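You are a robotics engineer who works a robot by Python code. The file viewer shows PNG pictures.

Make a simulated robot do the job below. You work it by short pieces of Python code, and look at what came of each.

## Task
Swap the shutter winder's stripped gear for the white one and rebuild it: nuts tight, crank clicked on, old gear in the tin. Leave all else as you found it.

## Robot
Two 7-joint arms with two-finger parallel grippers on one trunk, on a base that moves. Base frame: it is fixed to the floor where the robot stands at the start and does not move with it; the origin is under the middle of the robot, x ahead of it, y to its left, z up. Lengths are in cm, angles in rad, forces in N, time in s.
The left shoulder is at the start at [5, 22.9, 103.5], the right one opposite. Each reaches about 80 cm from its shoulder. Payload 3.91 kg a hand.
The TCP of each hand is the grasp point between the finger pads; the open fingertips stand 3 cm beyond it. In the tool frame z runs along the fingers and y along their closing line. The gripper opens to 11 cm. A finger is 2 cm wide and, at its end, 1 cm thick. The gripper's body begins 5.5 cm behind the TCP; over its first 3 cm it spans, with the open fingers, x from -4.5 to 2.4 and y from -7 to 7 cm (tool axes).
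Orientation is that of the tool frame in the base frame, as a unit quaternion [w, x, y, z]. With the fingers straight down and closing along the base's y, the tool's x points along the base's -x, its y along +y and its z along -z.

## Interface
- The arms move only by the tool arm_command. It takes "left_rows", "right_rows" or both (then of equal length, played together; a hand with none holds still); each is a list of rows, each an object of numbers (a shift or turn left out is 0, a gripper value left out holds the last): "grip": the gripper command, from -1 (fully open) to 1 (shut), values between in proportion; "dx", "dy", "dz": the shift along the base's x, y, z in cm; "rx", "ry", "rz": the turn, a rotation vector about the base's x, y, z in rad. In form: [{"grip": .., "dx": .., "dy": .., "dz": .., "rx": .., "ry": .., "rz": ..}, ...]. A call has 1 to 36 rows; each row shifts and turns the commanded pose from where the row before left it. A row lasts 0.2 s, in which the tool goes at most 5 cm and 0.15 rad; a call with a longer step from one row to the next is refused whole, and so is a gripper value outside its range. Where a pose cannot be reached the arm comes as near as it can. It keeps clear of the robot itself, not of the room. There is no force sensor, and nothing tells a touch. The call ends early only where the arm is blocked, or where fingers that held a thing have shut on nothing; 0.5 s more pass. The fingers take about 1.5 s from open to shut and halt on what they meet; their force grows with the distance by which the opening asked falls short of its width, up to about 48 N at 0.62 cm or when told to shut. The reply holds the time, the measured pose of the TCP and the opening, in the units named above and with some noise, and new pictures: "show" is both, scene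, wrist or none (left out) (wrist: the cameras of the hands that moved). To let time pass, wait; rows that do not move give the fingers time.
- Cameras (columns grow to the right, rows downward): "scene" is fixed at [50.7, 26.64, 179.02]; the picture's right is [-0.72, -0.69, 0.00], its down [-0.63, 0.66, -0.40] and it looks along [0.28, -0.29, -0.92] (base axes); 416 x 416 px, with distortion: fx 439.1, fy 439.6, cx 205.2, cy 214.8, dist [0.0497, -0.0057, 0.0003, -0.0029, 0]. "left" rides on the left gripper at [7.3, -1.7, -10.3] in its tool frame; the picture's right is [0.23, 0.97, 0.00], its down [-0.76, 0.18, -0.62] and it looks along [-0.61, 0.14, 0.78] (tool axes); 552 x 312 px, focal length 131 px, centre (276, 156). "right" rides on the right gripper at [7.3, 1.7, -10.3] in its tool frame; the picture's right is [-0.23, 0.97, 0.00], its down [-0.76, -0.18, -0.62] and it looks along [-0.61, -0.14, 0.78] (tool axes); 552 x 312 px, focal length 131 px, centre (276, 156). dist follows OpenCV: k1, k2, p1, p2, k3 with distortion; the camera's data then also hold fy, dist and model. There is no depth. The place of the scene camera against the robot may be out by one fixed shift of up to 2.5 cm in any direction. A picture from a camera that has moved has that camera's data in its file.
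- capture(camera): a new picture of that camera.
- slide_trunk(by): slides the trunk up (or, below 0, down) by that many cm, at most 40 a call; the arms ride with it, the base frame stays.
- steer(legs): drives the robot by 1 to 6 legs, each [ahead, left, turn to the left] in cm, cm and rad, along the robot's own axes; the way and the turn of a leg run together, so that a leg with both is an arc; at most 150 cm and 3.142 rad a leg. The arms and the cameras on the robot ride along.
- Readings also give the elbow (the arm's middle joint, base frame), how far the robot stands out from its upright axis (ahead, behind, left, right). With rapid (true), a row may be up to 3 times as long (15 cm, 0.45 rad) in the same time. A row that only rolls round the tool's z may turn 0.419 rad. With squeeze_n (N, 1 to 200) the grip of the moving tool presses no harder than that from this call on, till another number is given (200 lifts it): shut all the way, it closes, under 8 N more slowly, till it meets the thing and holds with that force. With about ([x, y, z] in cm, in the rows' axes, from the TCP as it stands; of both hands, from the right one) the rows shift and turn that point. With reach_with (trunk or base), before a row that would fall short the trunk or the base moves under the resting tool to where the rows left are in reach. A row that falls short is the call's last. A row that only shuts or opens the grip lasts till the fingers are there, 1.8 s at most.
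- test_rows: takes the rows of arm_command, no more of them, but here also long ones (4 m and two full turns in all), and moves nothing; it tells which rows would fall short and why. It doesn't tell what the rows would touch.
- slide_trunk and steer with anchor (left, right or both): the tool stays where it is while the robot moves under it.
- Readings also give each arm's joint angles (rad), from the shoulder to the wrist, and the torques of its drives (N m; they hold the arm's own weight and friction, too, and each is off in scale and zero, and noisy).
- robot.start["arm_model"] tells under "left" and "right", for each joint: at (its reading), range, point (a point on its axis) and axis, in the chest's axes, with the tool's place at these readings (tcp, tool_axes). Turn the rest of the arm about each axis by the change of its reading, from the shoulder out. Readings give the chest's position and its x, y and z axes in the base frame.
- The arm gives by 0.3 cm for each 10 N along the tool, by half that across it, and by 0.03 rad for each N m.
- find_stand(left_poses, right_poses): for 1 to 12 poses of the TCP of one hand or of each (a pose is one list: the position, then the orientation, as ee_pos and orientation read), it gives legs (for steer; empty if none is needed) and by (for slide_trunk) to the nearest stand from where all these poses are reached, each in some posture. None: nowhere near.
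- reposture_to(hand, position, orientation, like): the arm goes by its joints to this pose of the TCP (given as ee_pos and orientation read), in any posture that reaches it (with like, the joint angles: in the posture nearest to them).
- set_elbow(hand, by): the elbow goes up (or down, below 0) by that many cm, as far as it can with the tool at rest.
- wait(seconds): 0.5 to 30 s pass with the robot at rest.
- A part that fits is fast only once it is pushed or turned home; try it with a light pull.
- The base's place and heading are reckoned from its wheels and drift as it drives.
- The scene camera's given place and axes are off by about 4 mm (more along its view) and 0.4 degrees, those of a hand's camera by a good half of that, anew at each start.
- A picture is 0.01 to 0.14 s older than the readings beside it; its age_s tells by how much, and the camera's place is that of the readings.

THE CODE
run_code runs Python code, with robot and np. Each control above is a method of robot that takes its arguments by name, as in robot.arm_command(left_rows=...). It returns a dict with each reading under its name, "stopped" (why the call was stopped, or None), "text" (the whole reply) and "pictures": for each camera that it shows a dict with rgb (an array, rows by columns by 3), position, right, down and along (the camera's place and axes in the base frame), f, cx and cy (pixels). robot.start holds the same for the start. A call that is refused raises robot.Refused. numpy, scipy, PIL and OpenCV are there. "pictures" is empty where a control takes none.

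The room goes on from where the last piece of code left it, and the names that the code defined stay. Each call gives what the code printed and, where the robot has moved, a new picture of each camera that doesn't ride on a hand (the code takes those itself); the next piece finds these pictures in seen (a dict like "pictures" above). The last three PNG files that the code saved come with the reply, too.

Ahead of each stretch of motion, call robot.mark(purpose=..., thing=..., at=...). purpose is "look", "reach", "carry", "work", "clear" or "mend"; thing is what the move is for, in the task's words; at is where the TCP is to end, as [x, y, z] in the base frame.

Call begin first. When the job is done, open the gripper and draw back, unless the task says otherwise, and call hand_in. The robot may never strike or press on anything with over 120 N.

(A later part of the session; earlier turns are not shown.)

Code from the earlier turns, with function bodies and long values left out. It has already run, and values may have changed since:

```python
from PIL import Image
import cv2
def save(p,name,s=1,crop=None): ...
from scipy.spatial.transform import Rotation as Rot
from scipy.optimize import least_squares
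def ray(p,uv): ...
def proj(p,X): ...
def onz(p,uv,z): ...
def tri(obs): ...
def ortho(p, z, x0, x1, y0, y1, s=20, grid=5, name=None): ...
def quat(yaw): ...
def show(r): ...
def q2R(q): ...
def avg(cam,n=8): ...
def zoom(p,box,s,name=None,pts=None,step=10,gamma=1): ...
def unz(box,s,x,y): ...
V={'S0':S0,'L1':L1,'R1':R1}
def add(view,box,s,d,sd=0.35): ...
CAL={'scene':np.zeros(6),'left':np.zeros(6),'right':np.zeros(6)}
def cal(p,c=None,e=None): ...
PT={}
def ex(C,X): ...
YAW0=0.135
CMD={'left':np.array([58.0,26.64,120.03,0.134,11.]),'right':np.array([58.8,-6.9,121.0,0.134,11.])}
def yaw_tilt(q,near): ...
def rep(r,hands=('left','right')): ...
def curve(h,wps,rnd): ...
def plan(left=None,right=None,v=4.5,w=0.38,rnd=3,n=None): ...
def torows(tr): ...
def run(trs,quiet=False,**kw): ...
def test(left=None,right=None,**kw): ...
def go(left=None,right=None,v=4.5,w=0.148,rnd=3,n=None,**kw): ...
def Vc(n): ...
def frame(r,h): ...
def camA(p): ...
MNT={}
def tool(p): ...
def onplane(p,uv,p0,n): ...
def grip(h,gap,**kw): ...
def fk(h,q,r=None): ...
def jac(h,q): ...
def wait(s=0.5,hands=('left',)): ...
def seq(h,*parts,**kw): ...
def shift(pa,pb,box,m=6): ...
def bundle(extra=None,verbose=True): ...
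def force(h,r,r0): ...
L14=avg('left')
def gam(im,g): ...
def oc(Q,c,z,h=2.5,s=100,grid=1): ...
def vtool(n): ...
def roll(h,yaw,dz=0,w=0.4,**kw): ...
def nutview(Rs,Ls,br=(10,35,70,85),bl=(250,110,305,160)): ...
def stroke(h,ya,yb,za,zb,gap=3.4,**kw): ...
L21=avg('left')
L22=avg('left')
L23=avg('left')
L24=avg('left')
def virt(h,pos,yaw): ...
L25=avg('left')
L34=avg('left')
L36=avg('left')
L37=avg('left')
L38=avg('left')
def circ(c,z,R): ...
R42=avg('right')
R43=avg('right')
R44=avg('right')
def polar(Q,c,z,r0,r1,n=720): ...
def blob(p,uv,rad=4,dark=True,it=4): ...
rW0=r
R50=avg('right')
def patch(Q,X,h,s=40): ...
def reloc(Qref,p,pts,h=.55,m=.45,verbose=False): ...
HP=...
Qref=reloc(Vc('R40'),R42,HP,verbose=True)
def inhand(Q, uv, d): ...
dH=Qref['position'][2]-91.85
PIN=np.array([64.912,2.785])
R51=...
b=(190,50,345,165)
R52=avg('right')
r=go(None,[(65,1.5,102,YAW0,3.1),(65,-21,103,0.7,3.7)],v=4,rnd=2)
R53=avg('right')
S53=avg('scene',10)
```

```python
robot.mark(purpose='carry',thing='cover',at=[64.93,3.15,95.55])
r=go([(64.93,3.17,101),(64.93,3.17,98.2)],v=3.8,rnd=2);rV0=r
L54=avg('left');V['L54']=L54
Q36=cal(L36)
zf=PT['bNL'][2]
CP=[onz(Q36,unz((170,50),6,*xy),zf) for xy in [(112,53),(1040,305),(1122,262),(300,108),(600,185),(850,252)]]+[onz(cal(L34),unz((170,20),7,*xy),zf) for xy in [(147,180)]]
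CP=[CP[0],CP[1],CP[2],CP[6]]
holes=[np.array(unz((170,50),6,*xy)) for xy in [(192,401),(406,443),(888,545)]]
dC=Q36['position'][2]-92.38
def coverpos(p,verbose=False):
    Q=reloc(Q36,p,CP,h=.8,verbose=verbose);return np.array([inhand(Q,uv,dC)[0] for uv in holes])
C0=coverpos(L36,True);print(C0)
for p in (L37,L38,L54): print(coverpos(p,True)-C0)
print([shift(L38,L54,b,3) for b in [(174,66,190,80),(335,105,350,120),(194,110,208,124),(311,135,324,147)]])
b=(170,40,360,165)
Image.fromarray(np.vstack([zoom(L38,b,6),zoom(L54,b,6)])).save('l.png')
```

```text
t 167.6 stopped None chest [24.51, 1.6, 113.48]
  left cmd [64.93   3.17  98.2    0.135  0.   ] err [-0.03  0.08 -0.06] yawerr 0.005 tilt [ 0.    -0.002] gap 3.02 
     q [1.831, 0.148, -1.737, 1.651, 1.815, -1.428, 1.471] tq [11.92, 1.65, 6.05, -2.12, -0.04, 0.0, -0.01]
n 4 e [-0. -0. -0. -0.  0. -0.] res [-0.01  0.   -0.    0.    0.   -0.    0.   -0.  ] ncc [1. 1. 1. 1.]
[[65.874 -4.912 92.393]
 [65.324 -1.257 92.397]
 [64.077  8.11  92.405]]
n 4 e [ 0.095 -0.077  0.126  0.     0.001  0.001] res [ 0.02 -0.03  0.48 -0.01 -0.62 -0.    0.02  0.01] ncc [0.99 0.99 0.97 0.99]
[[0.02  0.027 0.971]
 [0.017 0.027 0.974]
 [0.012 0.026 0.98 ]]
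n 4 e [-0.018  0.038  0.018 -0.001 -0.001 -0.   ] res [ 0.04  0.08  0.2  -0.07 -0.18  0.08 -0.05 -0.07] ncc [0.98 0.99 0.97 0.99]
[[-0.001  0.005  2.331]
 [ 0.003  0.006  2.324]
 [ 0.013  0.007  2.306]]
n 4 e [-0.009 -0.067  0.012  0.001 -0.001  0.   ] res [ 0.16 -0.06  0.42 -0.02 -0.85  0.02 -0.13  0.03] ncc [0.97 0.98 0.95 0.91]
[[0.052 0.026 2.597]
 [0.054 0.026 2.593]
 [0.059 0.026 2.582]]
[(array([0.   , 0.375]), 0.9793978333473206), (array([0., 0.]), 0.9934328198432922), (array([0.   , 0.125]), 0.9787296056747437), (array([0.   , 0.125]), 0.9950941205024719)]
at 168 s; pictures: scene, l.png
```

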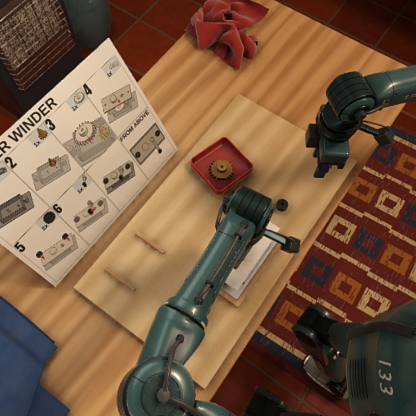

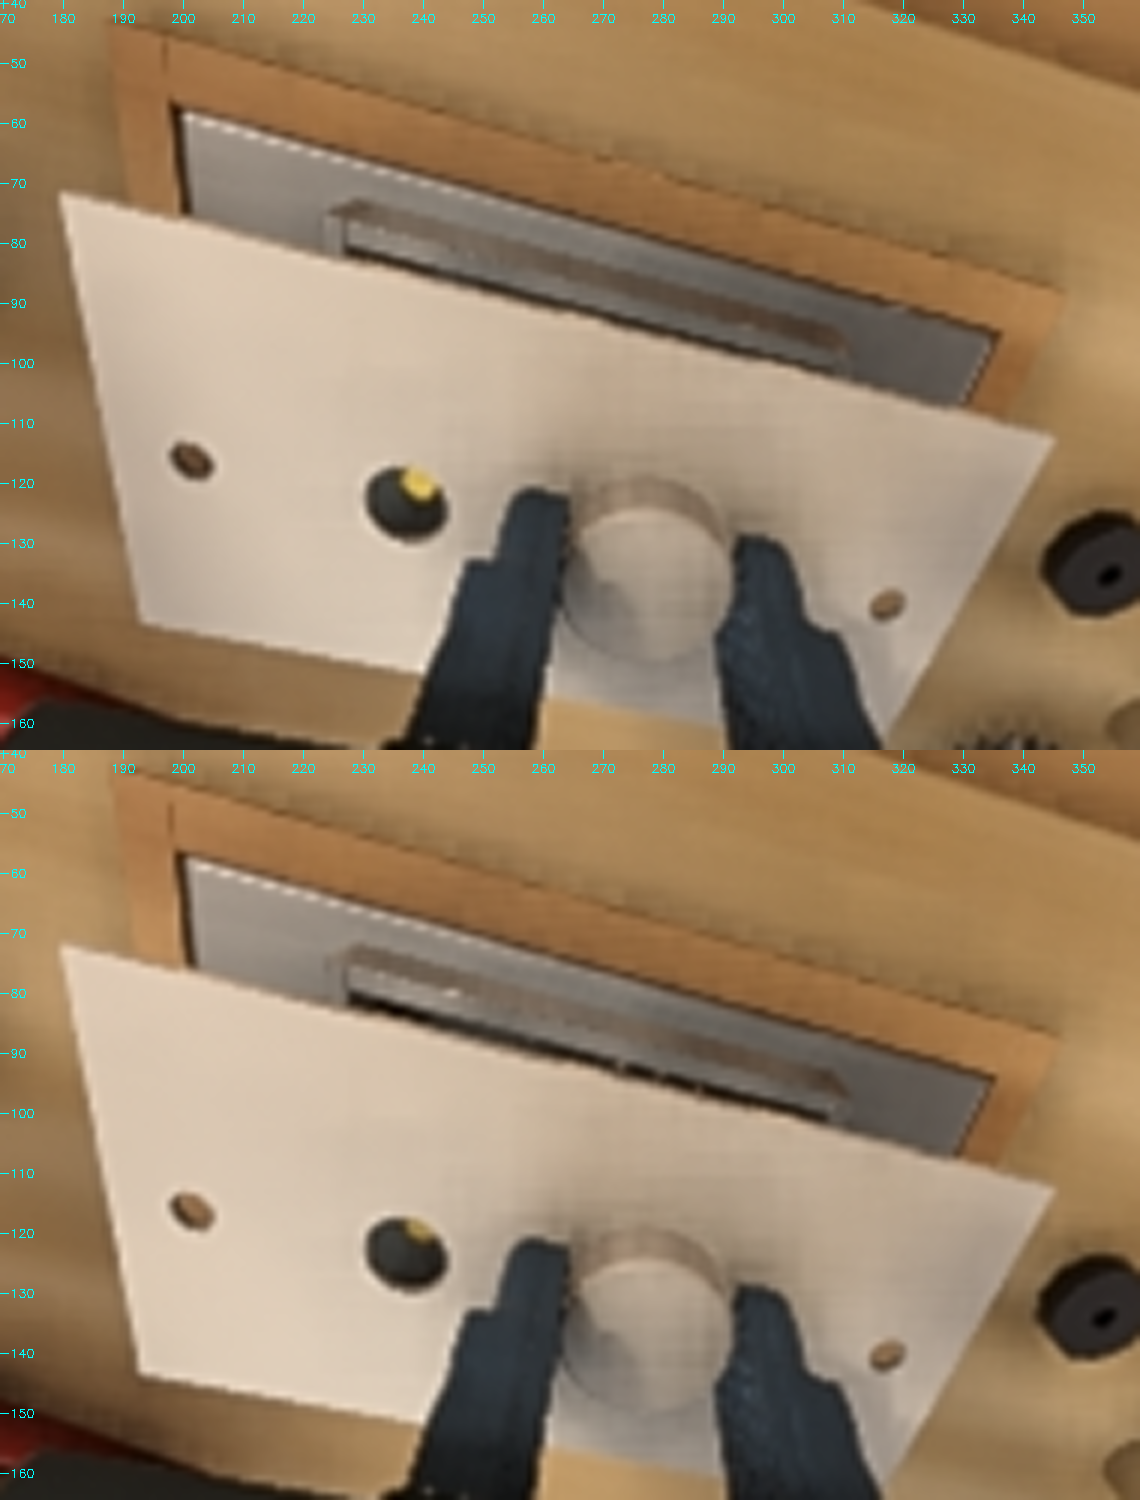

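```python
for z in (97.6,96.8,95.5):
    r=go([(64.90,3.15,z)],v=.3);F=force('left',r,rV0)
    L55=avg('left',5);d=(coverpos(L55)-C0).mean(0);print('   F',F,d)
    if F[2]>4 or np.linalg.norm(d[:2])>.1: break
R55=avg('right')
b=(170,40,360,165)
Image.fromarray(np.vstack([zoom(L36,b,6),zoom(L55,b,6)])).save('l.png');zoom(R55,(290,90,450,190),8,'g.png')
```

```text
t 168.7 stopped None chest [24.52, 1.6, 113.48]
  left cmd [64.9    3.15  97.6    0.135  0.   ] err [-0.03  0.11 -0.21] yawerr 0.005 tilt [ 0.    -0.002] gap 3.02 
     q [1.82, 0.148, -1.745, 1.655, 1.805, -1.419, 1.475] tq [12.03, 0.81, 6.39, -2.07, 0.03, 0.03, 0.02]
   F [ 0.463  0.662 -0.475] [0.023 0.091 1.955]
t 169.8 stopped None chest [24.51, 1.6, 113.48]
  left cmd [64.9    3.15  96.8    0.135  0.   ] err [-0.2   0.07  0.01] yawerr 0.005 tilt [ 0.    -0.002] gap 3.02 
     q [1.806, 0.147, -1.754, 1.658, 1.791, -1.407, 1.478] tq [11.86, 0.49, 6.36, -2.09, 0.0, 0.08, -0.02]
   F [0.312 1.043 0.009] [0.02  0.083 1.203]
t 171.2 stopped None chest [24.5, 1.6, 113.48]
  left cmd [64.9    3.15  95.5    0.135  0.   ] err [-0.05 -0.01  0.01] yawerr 0.003 tilt [-0.002 -0.   ] gap 3.02 
     q [1.785, 0.143, -1.768, 1.658, 1.77, -1.391, 1.48] tq [10.71, 0.2, 5.43, -1.67, -0.02, 0.02, 0.05]
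   F [0.565 0.879 3.106] [-0.027  0.023 -0.012]
at 171 s; pictures: scene, l.png, g.png
```

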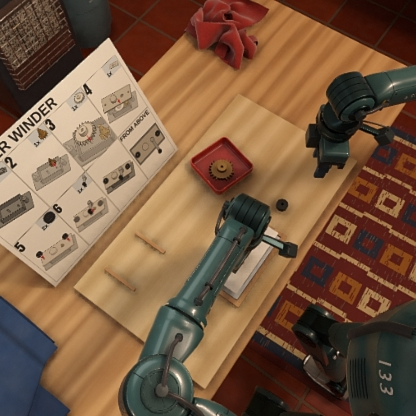

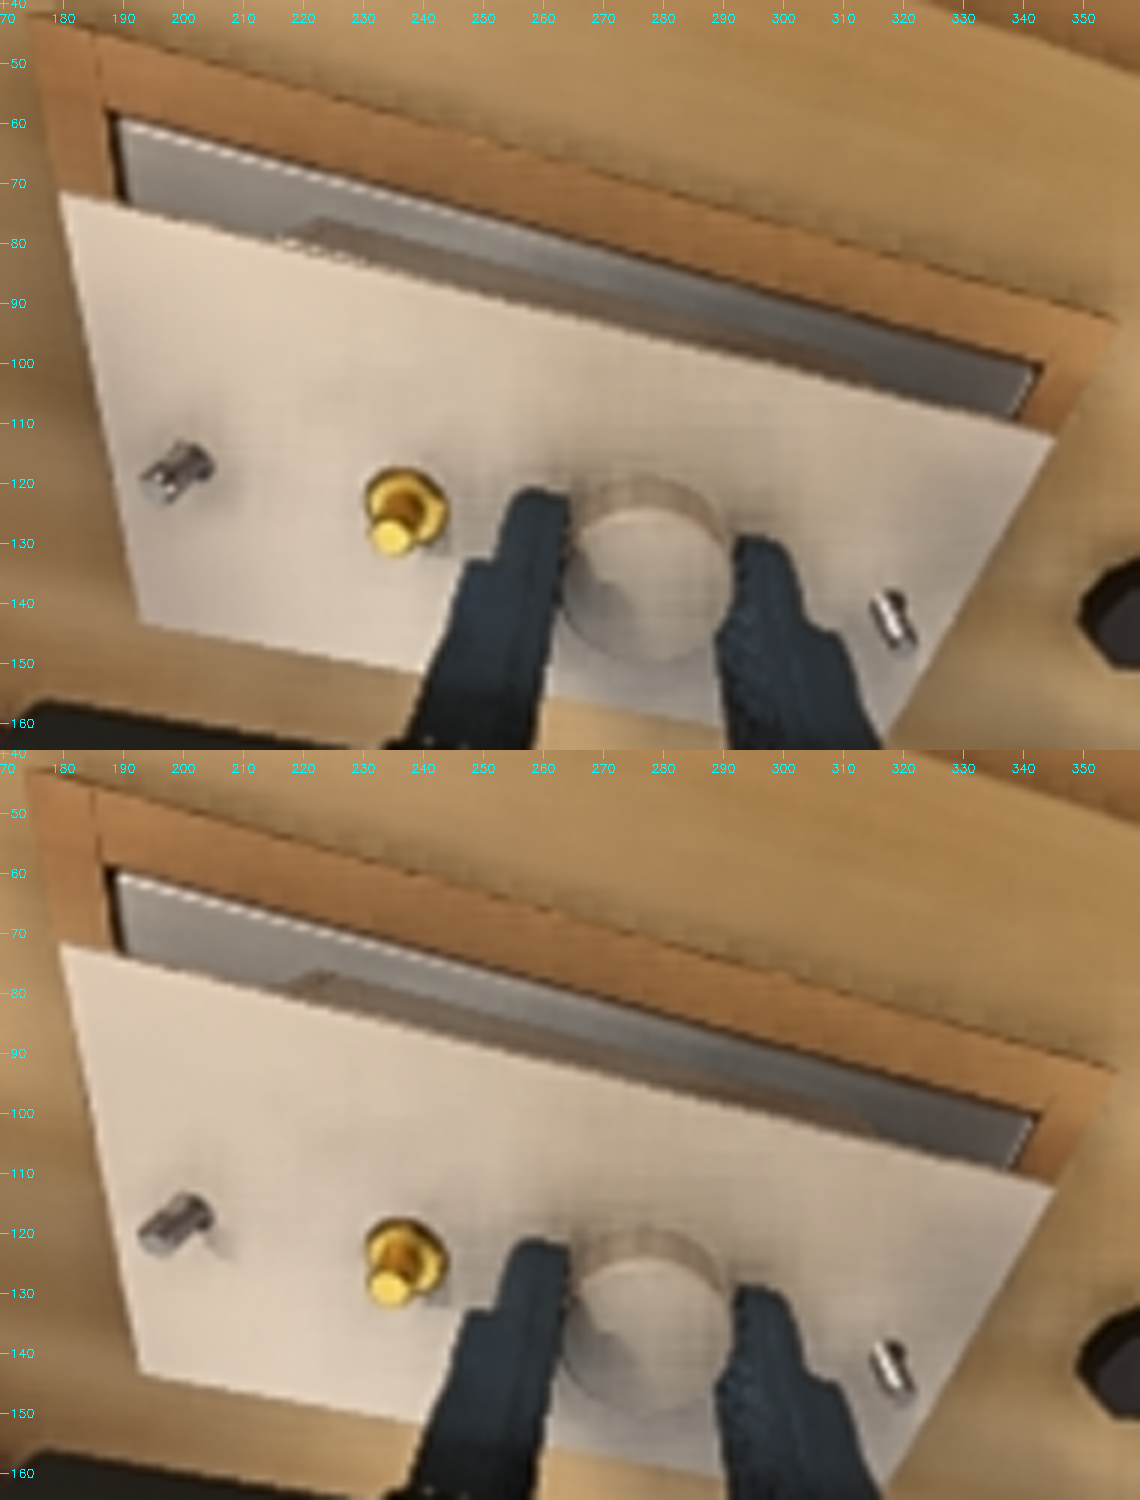

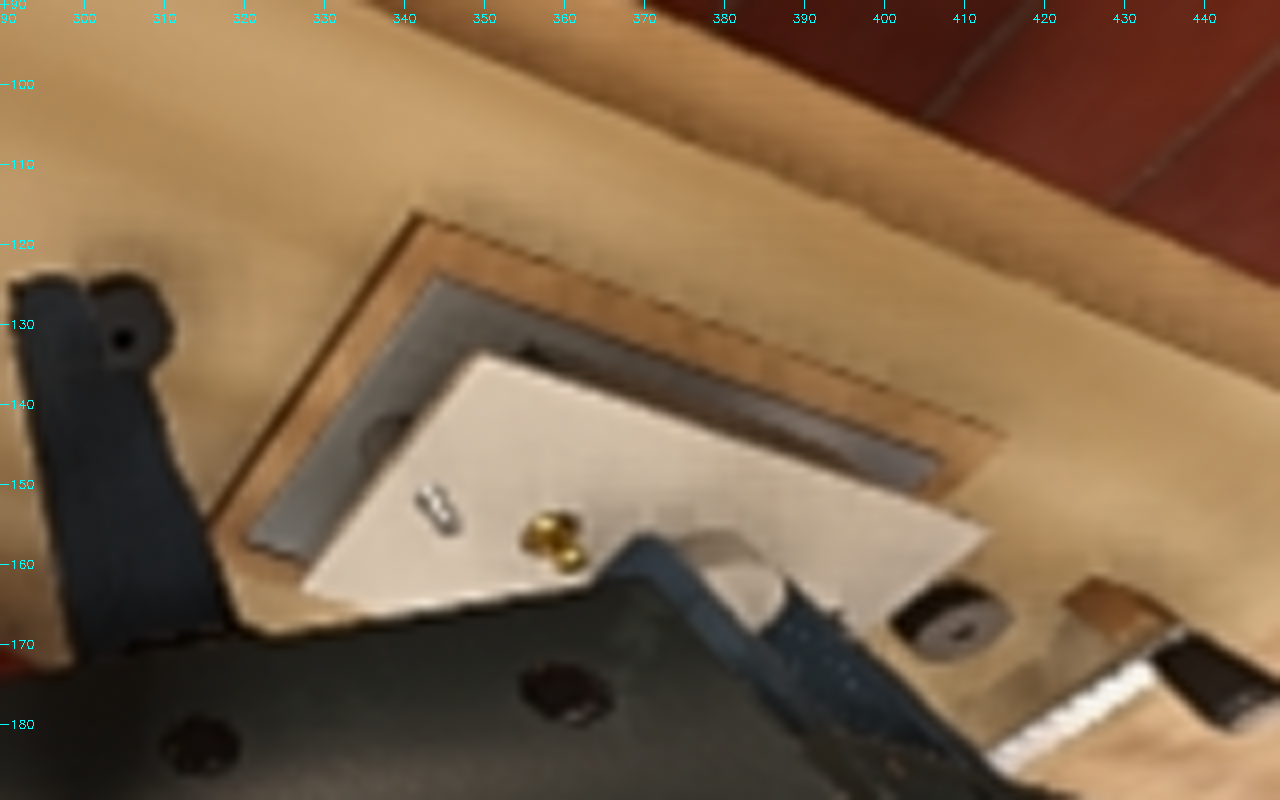

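```python
robot.mark(purpose='clear',thing='cover',at=[64.9,3.15,99])
r=seq('left',('g',4.0),('h',1))
robot.mark(purpose='reach',thing='left nut',at=[63.26,15.25,92.35])
r=go([(64.9,3.15,99.3,0.3,4.0),(63.3,15.22,99.3,1.4,4.0),(63.3,15.22,95.5,1.515,4.0)],v=3,rnd=1.6)
L56=avg('left');V['L56']=L56
print(onz(cal(L56),blob(L56,(276.5,126),4),90.47)-tool(L56)[0])
zoom(L56,(180,20,400,180),7,'l.png',gamma=.8)
```

```text
t 172.0 stopped None chest [24.49, 1.58, 113.48]
  left cmd [64.9    3.15  95.5    0.135  4.   ] err [ 0.02 -0.13  0.08] yawerr 0.003 tilt [-0.002 -0.002] gap 3.99 
     q [1.784, 0.141, -1.766, 1.656, 1.77, -1.391, 1.48] tq [10.56, 0.81, 4.01, -1.26, 0.01, -0.3, 0.04]
t 174.6 stopped None chest [24.66, 1.6, 113.54]
  left cmd [63.3   15.22  95.5    1.515  4.   ] err [-0.06 -0.08 -0.02] yawerr 0.001 tilt [-0.    -0.003] gap 4.02 
     q [1.906, 0.497, -1.92, 1.93, 1.787, -1.3, 2.733] tq [11.33, -0.57, 5.86, -1.58, 0.02, 0.01, 0.01]
[-0.073  0.22  -4.979]
at 175 s; pictures: scene, l.png
```

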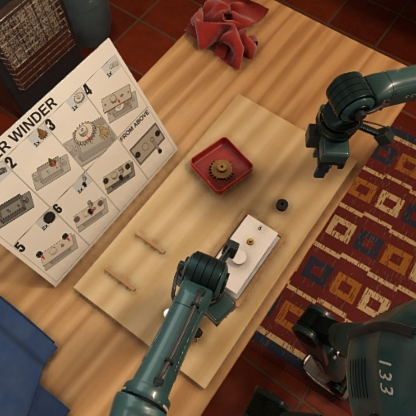

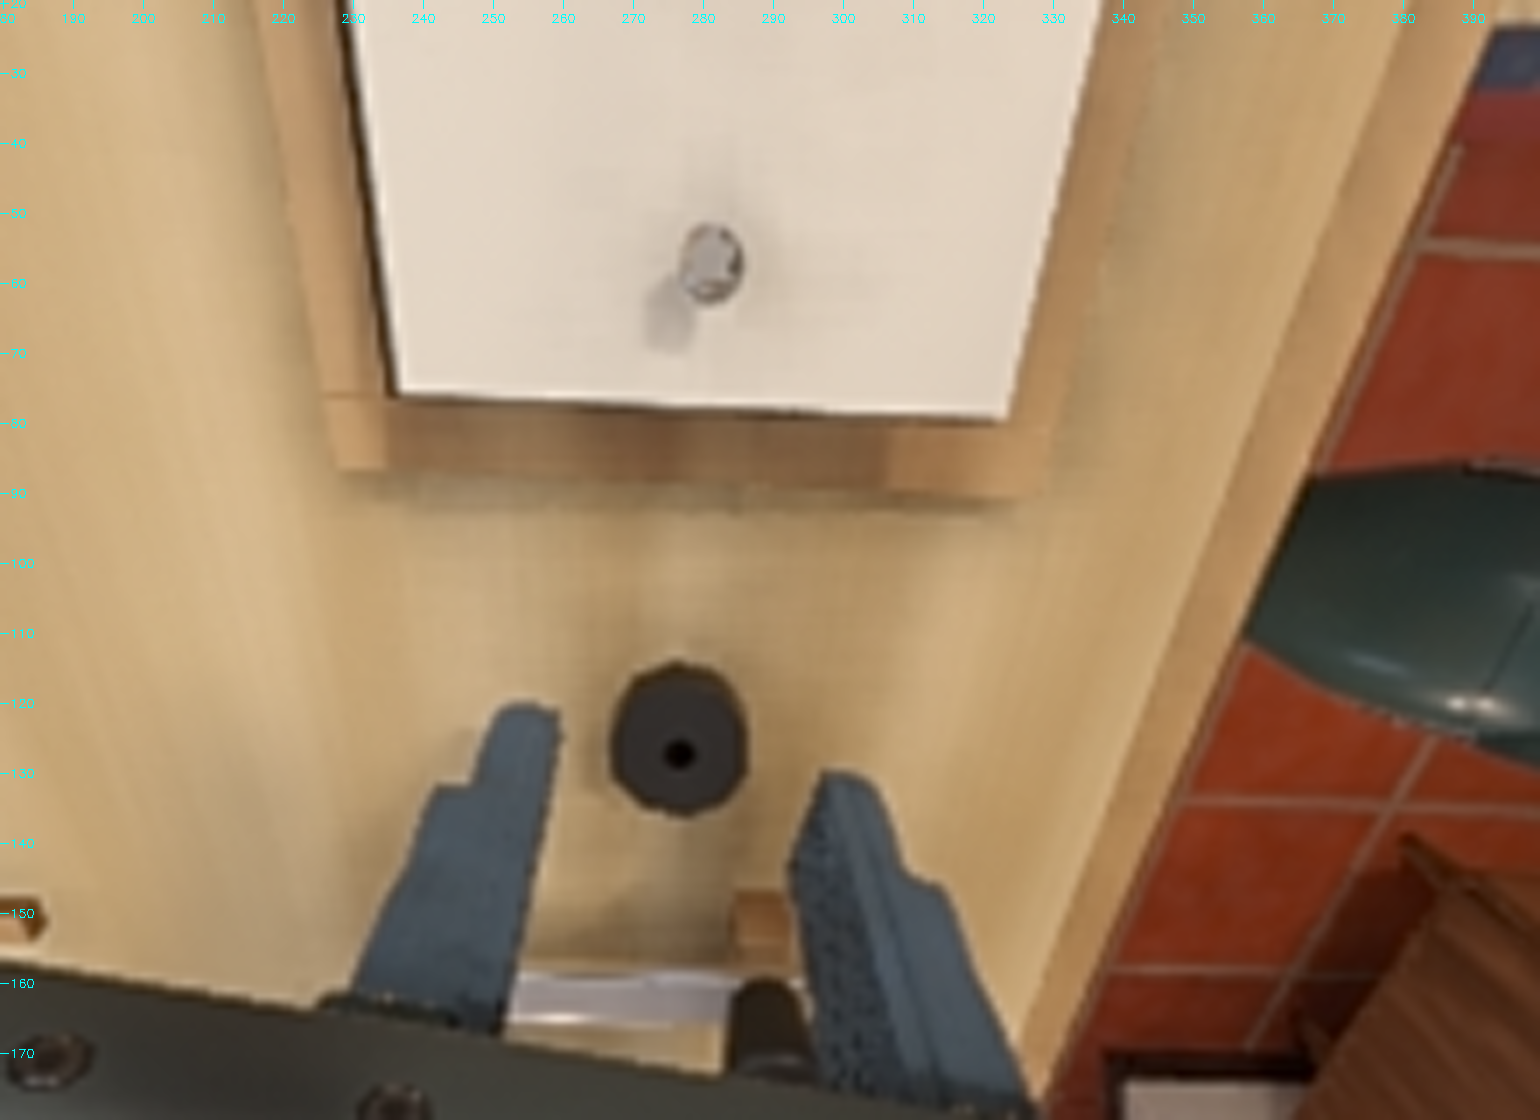

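```python
def axis_px(p,d):
    t,M=tool(p);return proj(cal(p),t+M[:,2]*d)
print(axis_px(L56,1.9),blob(L22,(276.5,139.5),4),blob(L24,(276.5,139.5),4))
r=go([(63.28,15.34,92.4,1.515,3.6)],v=1.3);r0=r
L57=avg('left');print(blob(L57,(276.5,139.5),4))
r=seq('left',('g',0),('h',1));print(force('left',r,r0))
L58=avg('left');V['L58']=L58;uvN=blob(L58,(276.5,139.5),4);print(uvN)
dN=cal(L58)['position'][2]-90.47
print('in tool',tool(L58)[1].T@(inhand(cal(L58),uvN,dN)[0]-tool(L58)[0]))
robot.mark(purpose='carry',thing='left nut',at=[64.2,8.05,96.1])
if 2.3<r['left_finger_gap']<2.7:
    r=go([(63.28,15.34,98.8),(64.23,8.05,98.8),(64.23,8.05,98.0)],v=2.5,rnd=1.2);rN0=r
L59=avg('left');V['L59']=L59;R59=avg('right');V['R59']=R59;print(blob(L59,(276.5,139.5),4))
b=(220,50,335,160)
Image.fromarray(np.hstack([zoom(L23,b,7,gamma=.8),zoom(L59,b,7,gamma=.8)])).save('l.png');zoom(R59,(330,110,450,200),10,'g.png')
```

```text
[276.531 138.439] [276.736 139.937] [276.734 139.932]
t 175.8 stopped None chest [24.66, 1.6, 113.54]
  left cmd [63.28  15.34  92.4    1.515  3.6  ] err [-0.13  0.01 -0.06] yawerr 0.002 tilt [ 0.001 -0.001] gap 3.73 
     q [1.847, 0.494, -1.957, 1.927, 1.719, -1.255, 2.744] tq [11.6, -0.05, 5.74, -1.21, -0.07, 0.12, 0.11]
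[277.893 138.114]
t 176.8 stopped None chest [24.66, 1.6, 113.54]
  left cmd [63.28  15.34  92.4    1.515  0.   ] err [-0.14  0.   -0.06] yawerr 0.002 tilt [ 0.001 -0.001] gap 2.47 
     q [1.847, 0.494, -1.957, 1.929, 1.719, -1.255, 2.745] tq [11.25, -0.28, 6.08, -1.37, 0.03, 0.02, 0.04]
[ 0.398 -0.039 -0.326]
[276.959 138.191]
in tool [0.017 0.044 1.94 ]
t 178.7 stopped None chest [24.6, 1.66, 113.46]
  left cmd [64.23   8.05  98.     1.515  0.   ] err [ 0.    0.2  -0.06] yawerr 0.002 tilt [ 0.001 -0.001] gap 2.47 
     q [1.927, 0.284, -1.855, 1.782, 1.874, -1.333, 2.793] tq [11.39, 1.18, 5.69, -1.85, -0.07, 0.14, 0.0]
[276.945 138.153]
at 179 s; pictures: scene, l.png, g.png
```

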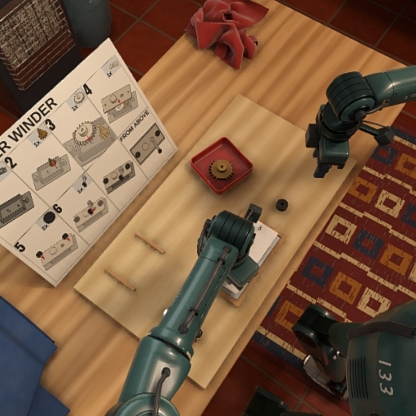

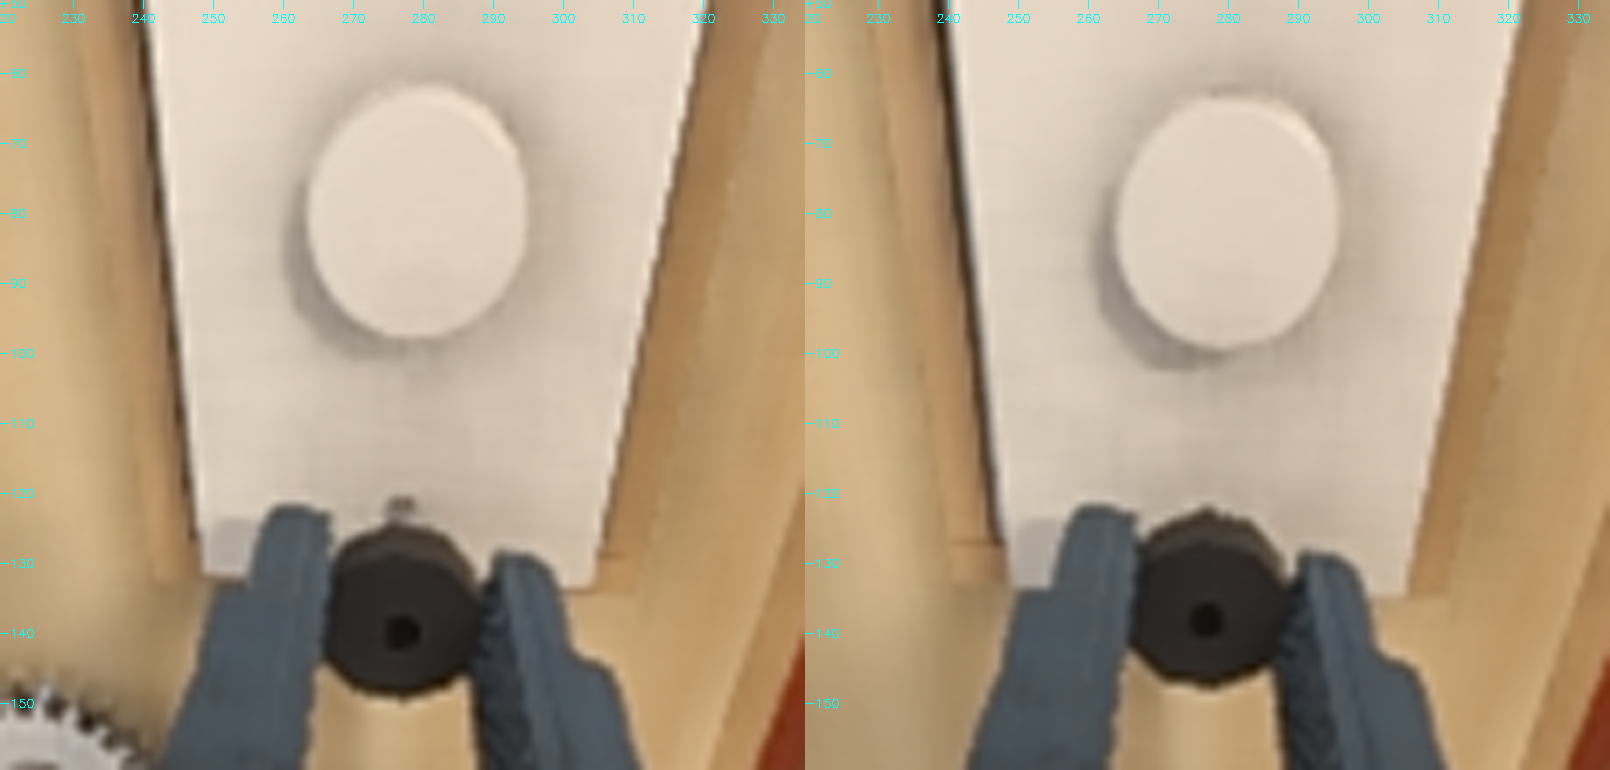

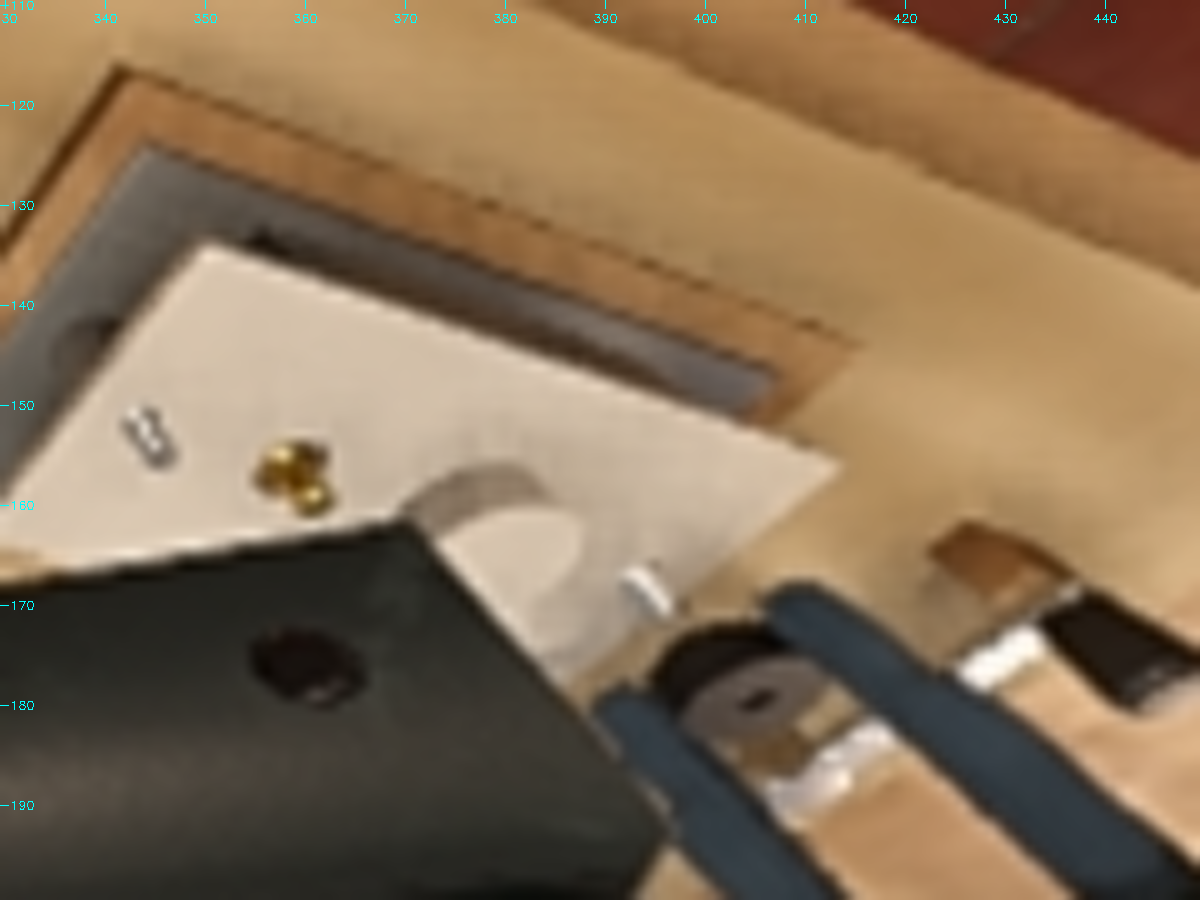

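```python
Q56=cal(L56)
u_=np.array([np.cos(YAW0),np.sin(YAW0),0]);v_=np.array([-np.sin(YAW0),np.cos(YAW0),0])
P56=[onz(Q56,unz((180,20),7,*xy),z) for xy,z in [((399,392),92.38),((1007,418),92.38),((338,470),89.75),((1038,497),89.75)]]
st56=onz(Q56,unz((180,20),7,711,264),93.77);print('stud',st56)
Q22=cal(L22);st22=inhand(Q22,(276.736,139.937),dN)[0];print('stud22',st22)
P22=[PT['cFL'],PT['cNL'],PT['knob']+1.1*(u_+v_),PT['knob']+1.1*(-u_+v_),PT['shaft']*[1,1,0]+[0,0,92.4]+.3*v_]+P56[2:]
def nutLpos(p,verbose=False):
    uv=blob(p,uvN,4)
    a,za_=inhand(reloc(Q56,p,P56,h=.6,verbose=verbose),uvN,dN);b,zb_=inhand(reloc(Q22,p,P22,h=.6,verbose=verbose),uvN,dN)
    return a-st56,b-st22,uv
print(nutLpos(L59,True))
Image.fromarray(oc(Q56,st56,93.77,.8,400,0)).save('g.png')
```

```text
stud [64.08   8.229 93.77 ]
stud22 [64.108  8.225 94.384]
n 3 e [0.047 0.001 0.016 0.001 0.001 0.002] res [-0.12  0.07  0.    0.08  0.19 -0.28] ncc [0.85 0.85 0.76]
n 7 e [-0.007 -0.23  -0.052 -0.001  0.002  0.001] res [-0.01 -1.04  0.11  0.08 -0.27 -0.03  0.01 -0.32  0.01  0.03  0.67  0.18
 -0.08  1.06] ncc [0.79 0.8  0.99 0.99 0.93 0.98 0.96]
(array([ 0.038, -0.035,  2.194]), array([ 0.086, -0.22 ,  1.504]), array([276.945, 138.153]))
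at 179 s; pictures: g.png
```

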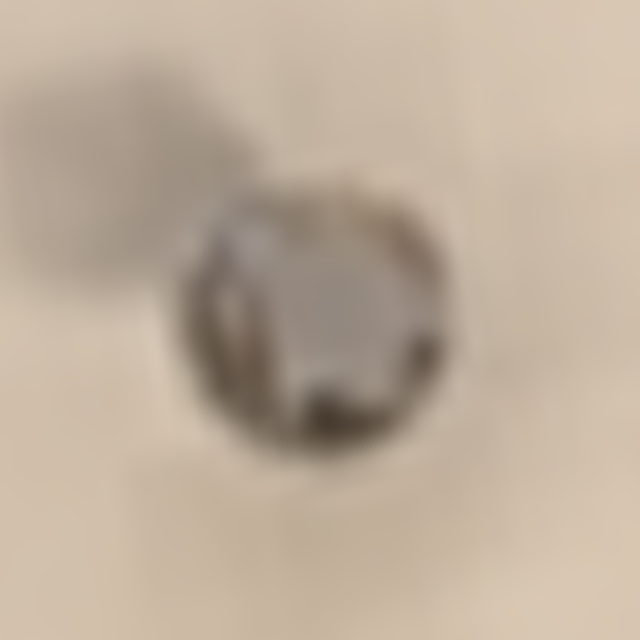

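```python
from scipy.ndimage import map_coordinates,gaussian_filter1d
CC=np.mean([PT[k] for k in ('cNL','cNR','cFL','cFR')],0);ZC=CC[2]
print(CC,[( (PT[k]-CC)@u_,(PT[k]-CC)@v_) for k in ('cNL','cNR','cFL','cFR','knob','studL','studR','shaft')])
def model(par):
    a,b,kv,kr,kh,hv,hr=par;Pn=[];Tn=[];ids=[]
    for i,s in enumerate((-1,1)):
        for t in np.linspace(-7.7,7.7,60): Pn.append(CC+s*a*u_+t*v_);Tn.append(v_);ids.append(i)
        for t in np.linspace(-3.6,3.6,40): Pn.append(CC+s*b*v_+t*u_);Tn.append(u_);ids.append(2+i)
    for t in np.linspace(0,2*np.pi,40,endpoint=False):
        d=np.cos(t)*u_+np.sin(t)*v_;T=-np.sin(t)*u_+np.cos(t)*v_
        Pn.append(CC+kv*v_+kr*d+[0,0,kh]);Tn.append(T);ids.append(4)
        Pn.append(CC+hv*v_+hr*d);Tn.append(T);ids.append(5)
    return np.array(Pn),np.array(Tn),np.array(ids)
PAR=np.array([3.8,7.98,1.55,1.55,1.25,-2.8,.74])
def edges(Q,par,W=1.6):
    Pn,Tn,ids=model(par);uv=proj(Q,Pn);t=proj(Q,Pn+.01*Tn)-uv;t/=np.linalg.norm(t,axis=1)[:,None];n=np.stack([-t[:,1],t[:,0]],1)
    cen=np.where((ids<4)[:,None],CC,np.where((ids==4)[:,None],CC+par[2]*v_+[0,0,par[4]],CC+par[5]*v_))
    n*=np.sign(((proj(Q,Pn+.01*(Pn-cen))-uv)*n).sum(1))[:,None];n[ids==5]*=-1   # n points from bright to dark
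    s=np.linspace(-3,3,61);out=[];B=Q['fl'][...,2]
    for i in range(len(Pn)):
        if not(4<uv[i,0]<547 and 4<uv[i,1]<160): continue
        pp=uv[i]+s[:,None]*n[i];g=map_coordinates(B,[pp[:,1],pp[:,0]],order=1);rr=map_coordinates(Q['fl'][...,0],[pp[:,1],pp[:,0]],order=1)
        if g[:15].min()<110 or ((rr<g-5)&(g<110)).any() or (ids[i]<5 and ids[i]>1 and rr[-8:].max()<70): continue
        dg=-gaussian_filter1d(g,5,order=1)*10;dg[np.abs(s)>W]=0;k=dg.argmax()
        if dg[k]<(7 if ids[i]==4 else 15) or abs(s[k])>W-.15: continue
        out.append((i,uv[i]+s[k]*n[i],n[i]))
    return np.array([o[0] for o in out]),np.array([o[1] for o in out]),np.array([o[2] for o in out])
def fitcover(ps,free=False):
    global PAR
    x=np.r_[np.zeros(6*len(ps)),PAR]
    for W in (2.6,1.6,1.2):
        ob=[edges(cal(p,None,x[6*k:6*k+6]),x[-7:],W) for k,p in enumerate(ps)]
        def f(x):
            Pn=model(x[-7:])[0];res=[(x[-7:]-PAR)/(.1 if free else 1e-4)]
            for k,p in enumerate(ps):
                i,uv,n=ob[k];e=x[6*k:6*k+6]
                res+=[((proj(cal(p,None,e),Pn[i])-uv)*n).sum(1)/.4,e/np.array([.15]*3+[.004]*3)]
            return np.concatenate(res)
        s=least_squares(f,x,loss='soft_l1',f_scale=.7,x_scale=np.r_[np.tile([.1]*3+[.004]*3,len(ps)),[.05]*7]);x=s.x
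    if free: PAR=x[-7:];print('PAR',PAR)
    return [cal(p,None,x[6*k:6*k+6]) for k,p in enumerate(ps)],ob,x
ps=[L22,L23,L24,L56,L59,L34,L14,L21]
Qs_,ob,x=fitcover(ps,True)
print(x[:-7].reshape(-1,6),[len(o[0]) for o in ob])
def cv_(X): return np.array([(X-CC)@u_,(X-CC)@v_,X[2]])
print('L22 nut',cv_(inhand(Qs_[0],(276.736,139.937),dN)[0]))
print('L21 nut',cv_(inhand(Qs_[7],(276.736,139.937),dN)[0]))
print('L23 nut',cv_(inhand(Qs_[1],(276.736,139.937),dN)[0]))
print('L24 nut',cv_(inhand(Qs_[2],(276.736,139.937),dN)[0]))
print('L24 stud',cv_(onz(Qs_[2],unz((180,20),7,716,241),93.77)))
print('L14 stud',cv_(onz(Qs_[6],unz((180,20),7,674,752),93.77)))
print('L56 stud',cv_(onz(Qs_[3],unz((180,20),7,709,263),93.77)))
print('L59 nut',cv_(inhand(Qs_[4],uvN,dN)[0]))
b=(220,0,335,160)
Image.fromarray(np.hstack([zoom(ps[k],b,7,pts=proj(Qs_[k],model(PAR)[0][ob[k][0]])) for k in (0,4)])).save('l.png')
```

```text
[65.06   1.547 92.37 ] [(np.float64(-3.7667462775620724), np.float64(8.006147469075652)), (np.float64(-3.822998632060857), np.float64(-7.973977744189216)), (np.float64(3.8352496884081275), np.float64(7.9802816303759805)), (np.float64(3.7544952212148512), np.float64(-8.012451355262423)), (np.float64(0.005311240854828292), np.float64(1.557483612613288)), (np.float64(0.05286054540769596), np.float64(6.577155668899153)), (np.float64(-0.024604342790861704), np.float64(-6.596326260762734)), (np.float64(-0.06300036769801033), np.float64(-2.8345545036127278))]
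PAR [ 3.822  8.021  1.609  1.55   1.299 -2.871  0.762]
[[-0.096  0.062 -0.085 -0.001  0.003 -0.001]
 [-0.176 -0.052  0.148  0.003  0.005 -0.002]
 [ 0.125  0.108 -0.031 -0.     0.002 -0.001]
 [-0.112 -0.138 -0.128  0.001 -0.    -0.001]
 [-0.142 -0.166 -0.067  0.002  0.005  0.002]
 [-0.081 -0.056  0.004 -0.001  0.002 -0.005]
 [-0.104 -0.036  0.017  0.001  0.007 -0.004]
 [ 0.041 -0.088  0.043  0.002  0.003 -0.005]] [162, 174, 58, 71, 173, 232, 196, 154]
L22 nut [ 0.004  6.755 94.497]
L21 nut [ 0.002  6.739 93.982]
L23 nut [ 0.024  6.779 96.333]
L24 nut [-0.05  13.983 90.366]
L24 stud [ 0.02   6.579 93.77 ]
L14 stud [-0.015  6.617 93.77 ]
L56 stud [ 0.078  6.549 93.77 ]
L59 nut [ 0.101  6.519 95.915]
at 179 s; pictures: l.png
```

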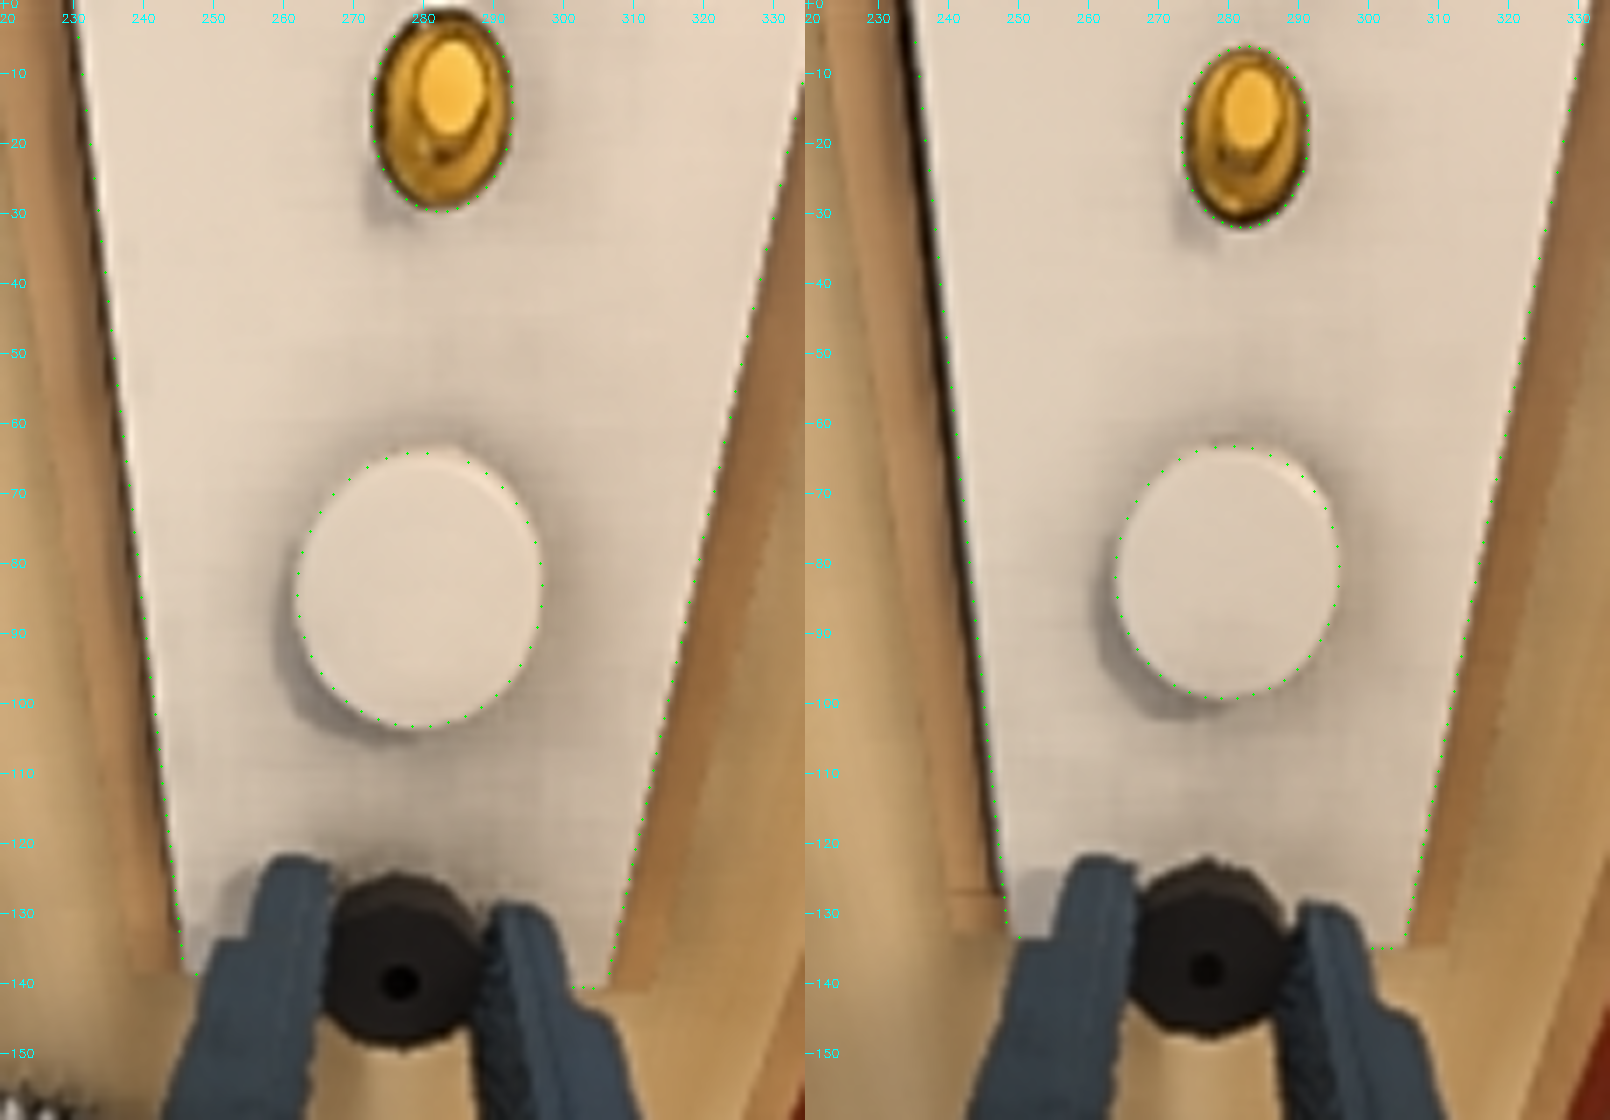

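```python
(Qa,Qb,Qc,Qd),ob,x=fitcover([L24,L25,L57,L58]);print(x[:-7].reshape(-1,6))
print([cv_(q['position']) for q in (Qa,Qb,Qc,Qd)],[p['position'] for p in (L24,L25,L57,L58)],dN)
d_old=dN-0.27
ztop=Qa['position'][2]-d_old;print('nut top on board',ztop)
print('released',cv_(onz(Qb,blob(L25,(276.7,140),4),ztop)),'L56',cv_(onz(Qs_[3],blob(L56,(276.5,126),4),ztop)),'L57',cv_(onz(Qc,blob(L57,(277.5,138),4),ztop)))
dN2=Qd['position'][2]-ztop;print(d_old,dN2)
print('L59 nut',cv_(inhand(Qs_[4],uvN,dN2)[0]))
# side view check
Qr=cal(R59)
for d in (dN-.3,dN-.15,dN): print(d,proj(Qr,inhand(Qs_[4],uvN,d)[0]))
print(blob(R59,(405,179.5),3),proj(Qr,[CC+.06*u_+6.56*v_+[0,0,1.4],PT['cNL']]),unz((330,110),10,660,606),unz((330,110),10,842,464))
```

```text
[[ 0.124  0.107 -0.029 -0.     0.001 -0.001]
 [ 0.038  0.116 -0.05  -0.     0.002 -0.002]
 [-0.108 -0.01  -0.019  0.    -0.    -0.001]
 [-0.098 -0.012 -0.027  0.     0.    -0.002]]
[array([  0.356,   6.484, 102.553]), array([  0.361,   6.473, 102.476]), array([  0.59 ,   6.468, 102.664]), array([  0.56 ,   6.454, 102.659])] [array([ 64.62,   7.79, 102.53]), array([ 64.54,   7.77, 102.43]), array([ 64.61,   7.85, 102.72]), array([ 64.59,   7.84, 102.71])] 12.17493983256621
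nut top on board 90.64820083390455
released [-0.032 13.83  90.648] L56 [ 0.074 13.662 90.648] L57 [ 0.091 13.658 90.648]
11.90493983256621 12.010434744439678
L59 nut [ 0.108  6.42  96.08 ]
11.87493983256621 [405.146 180.42 ]
12.02493983256621 [404.926 179.922]
12.17493983256621 [404.707 179.429]
[405.402 179.571] [[397.283 171.714]
 [413.61  156.109]] (395.55, 170.15) (413.75, 155.95)
at 179 s; pictures: none, as the robot has not moved
```

```python
STL=np.array([0.078,6.55])
def nutpos(p,uv,d):
    Q=fitcover([p])[0][0];return cv_(inhand(Q,uv,d)[0])
r=go([(64.19,8.2,97.25)],v=.4);print(force('left',r,rN0))
L60=avg('left');X=nutpos(L60,uvN,dN2);print(X,X[:2]-STL,blob(L60,uvN,4))
```

```text
t 179.5 stopped None chest [24.6, 1.66, 113.46]
  left cmd [64.19   8.2   97.25   1.515  0.   ] err [-0.01  0.13 -0.09] yawerr 0.002 tilt [ 0.001 -0.001] gap 2.47 
     q [1.913, 0.286, -1.866, 1.789, 1.857, -1.321, 2.798] tq [11.58, 1.35, 6.05, -1.84, 0.0, 0.12, 0.06]
[ 0.353 -0.032 -1.033]
[ 0.092  6.58  95.298] [0.014 0.03 ] [276.998 138.184]
at 180 s; pictures: scene
```

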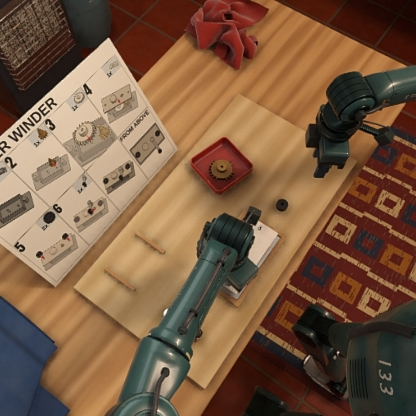

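```python
rN0=r
for z in (96.65,96.1):
    r=go([(64.19,8.2,z)],v=.25);F=force('left',r,rN0)
    L61=avg('left',5);X=nutpos(L61,uvN,dN2);print('  F',F,X,X[:2]-STL,blob(L61,uvN,4))
    if F[2]>3: break
R61=avg('right')
nutview((R59,R61),(L59,L61),br=(370,145,430,195))
```

```text
t 180.6 stopped None chest [24.6, 1.66, 113.46]
  left cmd [64.19   8.2   96.65   1.515  0.   ] err [ 0.    0.05 -0.2 ] yawerr 0.002 tilt [ 0.001 -0.001] gap 2.47 
     q [1.904, 0.283, -1.871, 1.787, 1.848, -1.312, 2.801] tq [11.68, 0.19, 5.89, -1.88, -0.05, 0.04, 0.03]
  F [0.043 0.164 0.423] [ 0.118  6.481 94.779] [ 0.04  -0.069] [277.055 138.185]
t 181.6 stopped None chest [24.57, 1.66, 113.47]
  left cmd [64.19   8.2   96.1    1.515  0.   ] err [-0.05 -0.06  0.17] yawerr 0.002 tilt [-0.    -0.003] gap 2.47 
     q [1.895, 0.283, -1.876, 1.789, 1.84, -1.306, 2.805] tq [9.55, -0.19, 4.64, -1.93, -0.15, 0.06, 0.06]
  F [-0.701  0.351  5.734] [ 0.075  6.431 94.379] [-0.003 -0.119] [277.135 138.241]
at 182 s; pictures: scene, r.png, l.png
```

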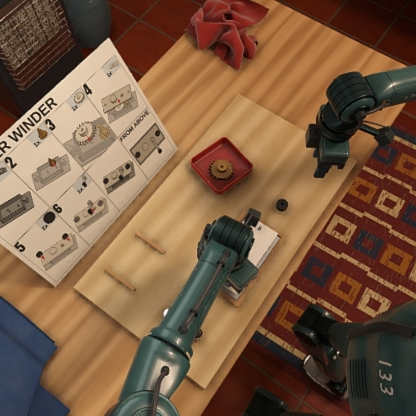

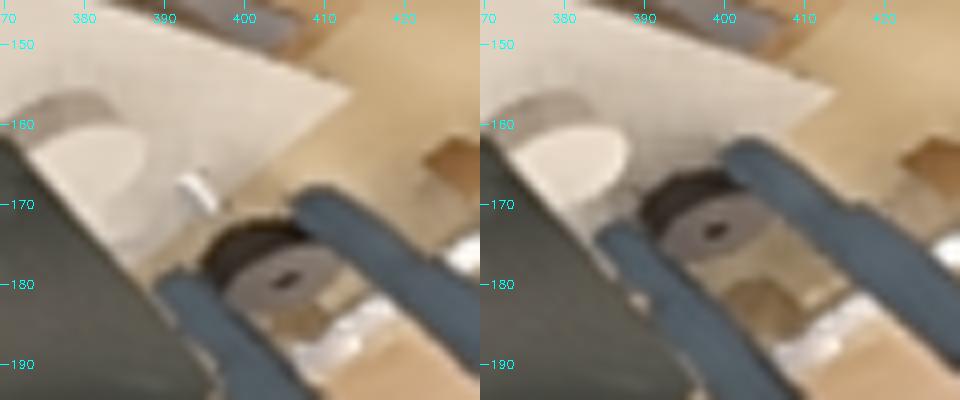

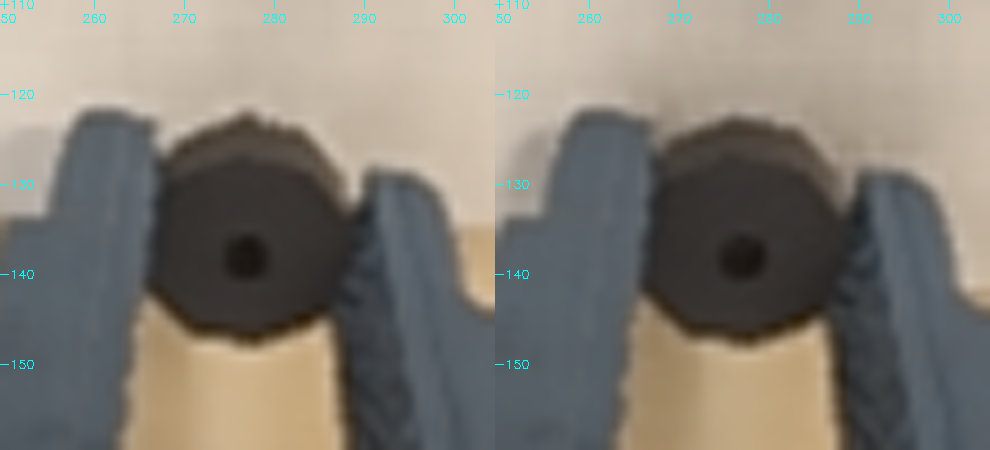

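```python
robot.mark(purpose='work',thing='left nut',at=[64.2,8.15,95.75])
CMDs=CMD['left'].copy()
r=roll('left',-4.14,-0.05,w=.36);print(force('left',r,rN0));tin_=5.655
L62=avg('left');R62=avg('right');print(nutpos(L62,uvN,dN2),blob(L62,uvN,4))
nutview((R61,R62),(L61,L62),br=(370,145,430,195))
```

```text
t 185.5 stopped None chest [24.49, 1.61, 113.12]
  left cmd [64.19  8.2  96.05 -4.14  0.  ] err [-0.16  0.01  0.06] yawerr -0.005 tilt [0.001 0.002] gap 2.47 
     q [1.67, 0.319, -1.625, 1.789, 1.66, -1.529, -2.815] tq [10.59, 0.11, 5.66, -1.2, -0.14, -0.09, -0.06]
[ 0.566 -0.04   1.977]
[ 0.122  6.465 94.265] [276.976 139.002]
at 185 s; pictures: scene, r.png, l.png
```

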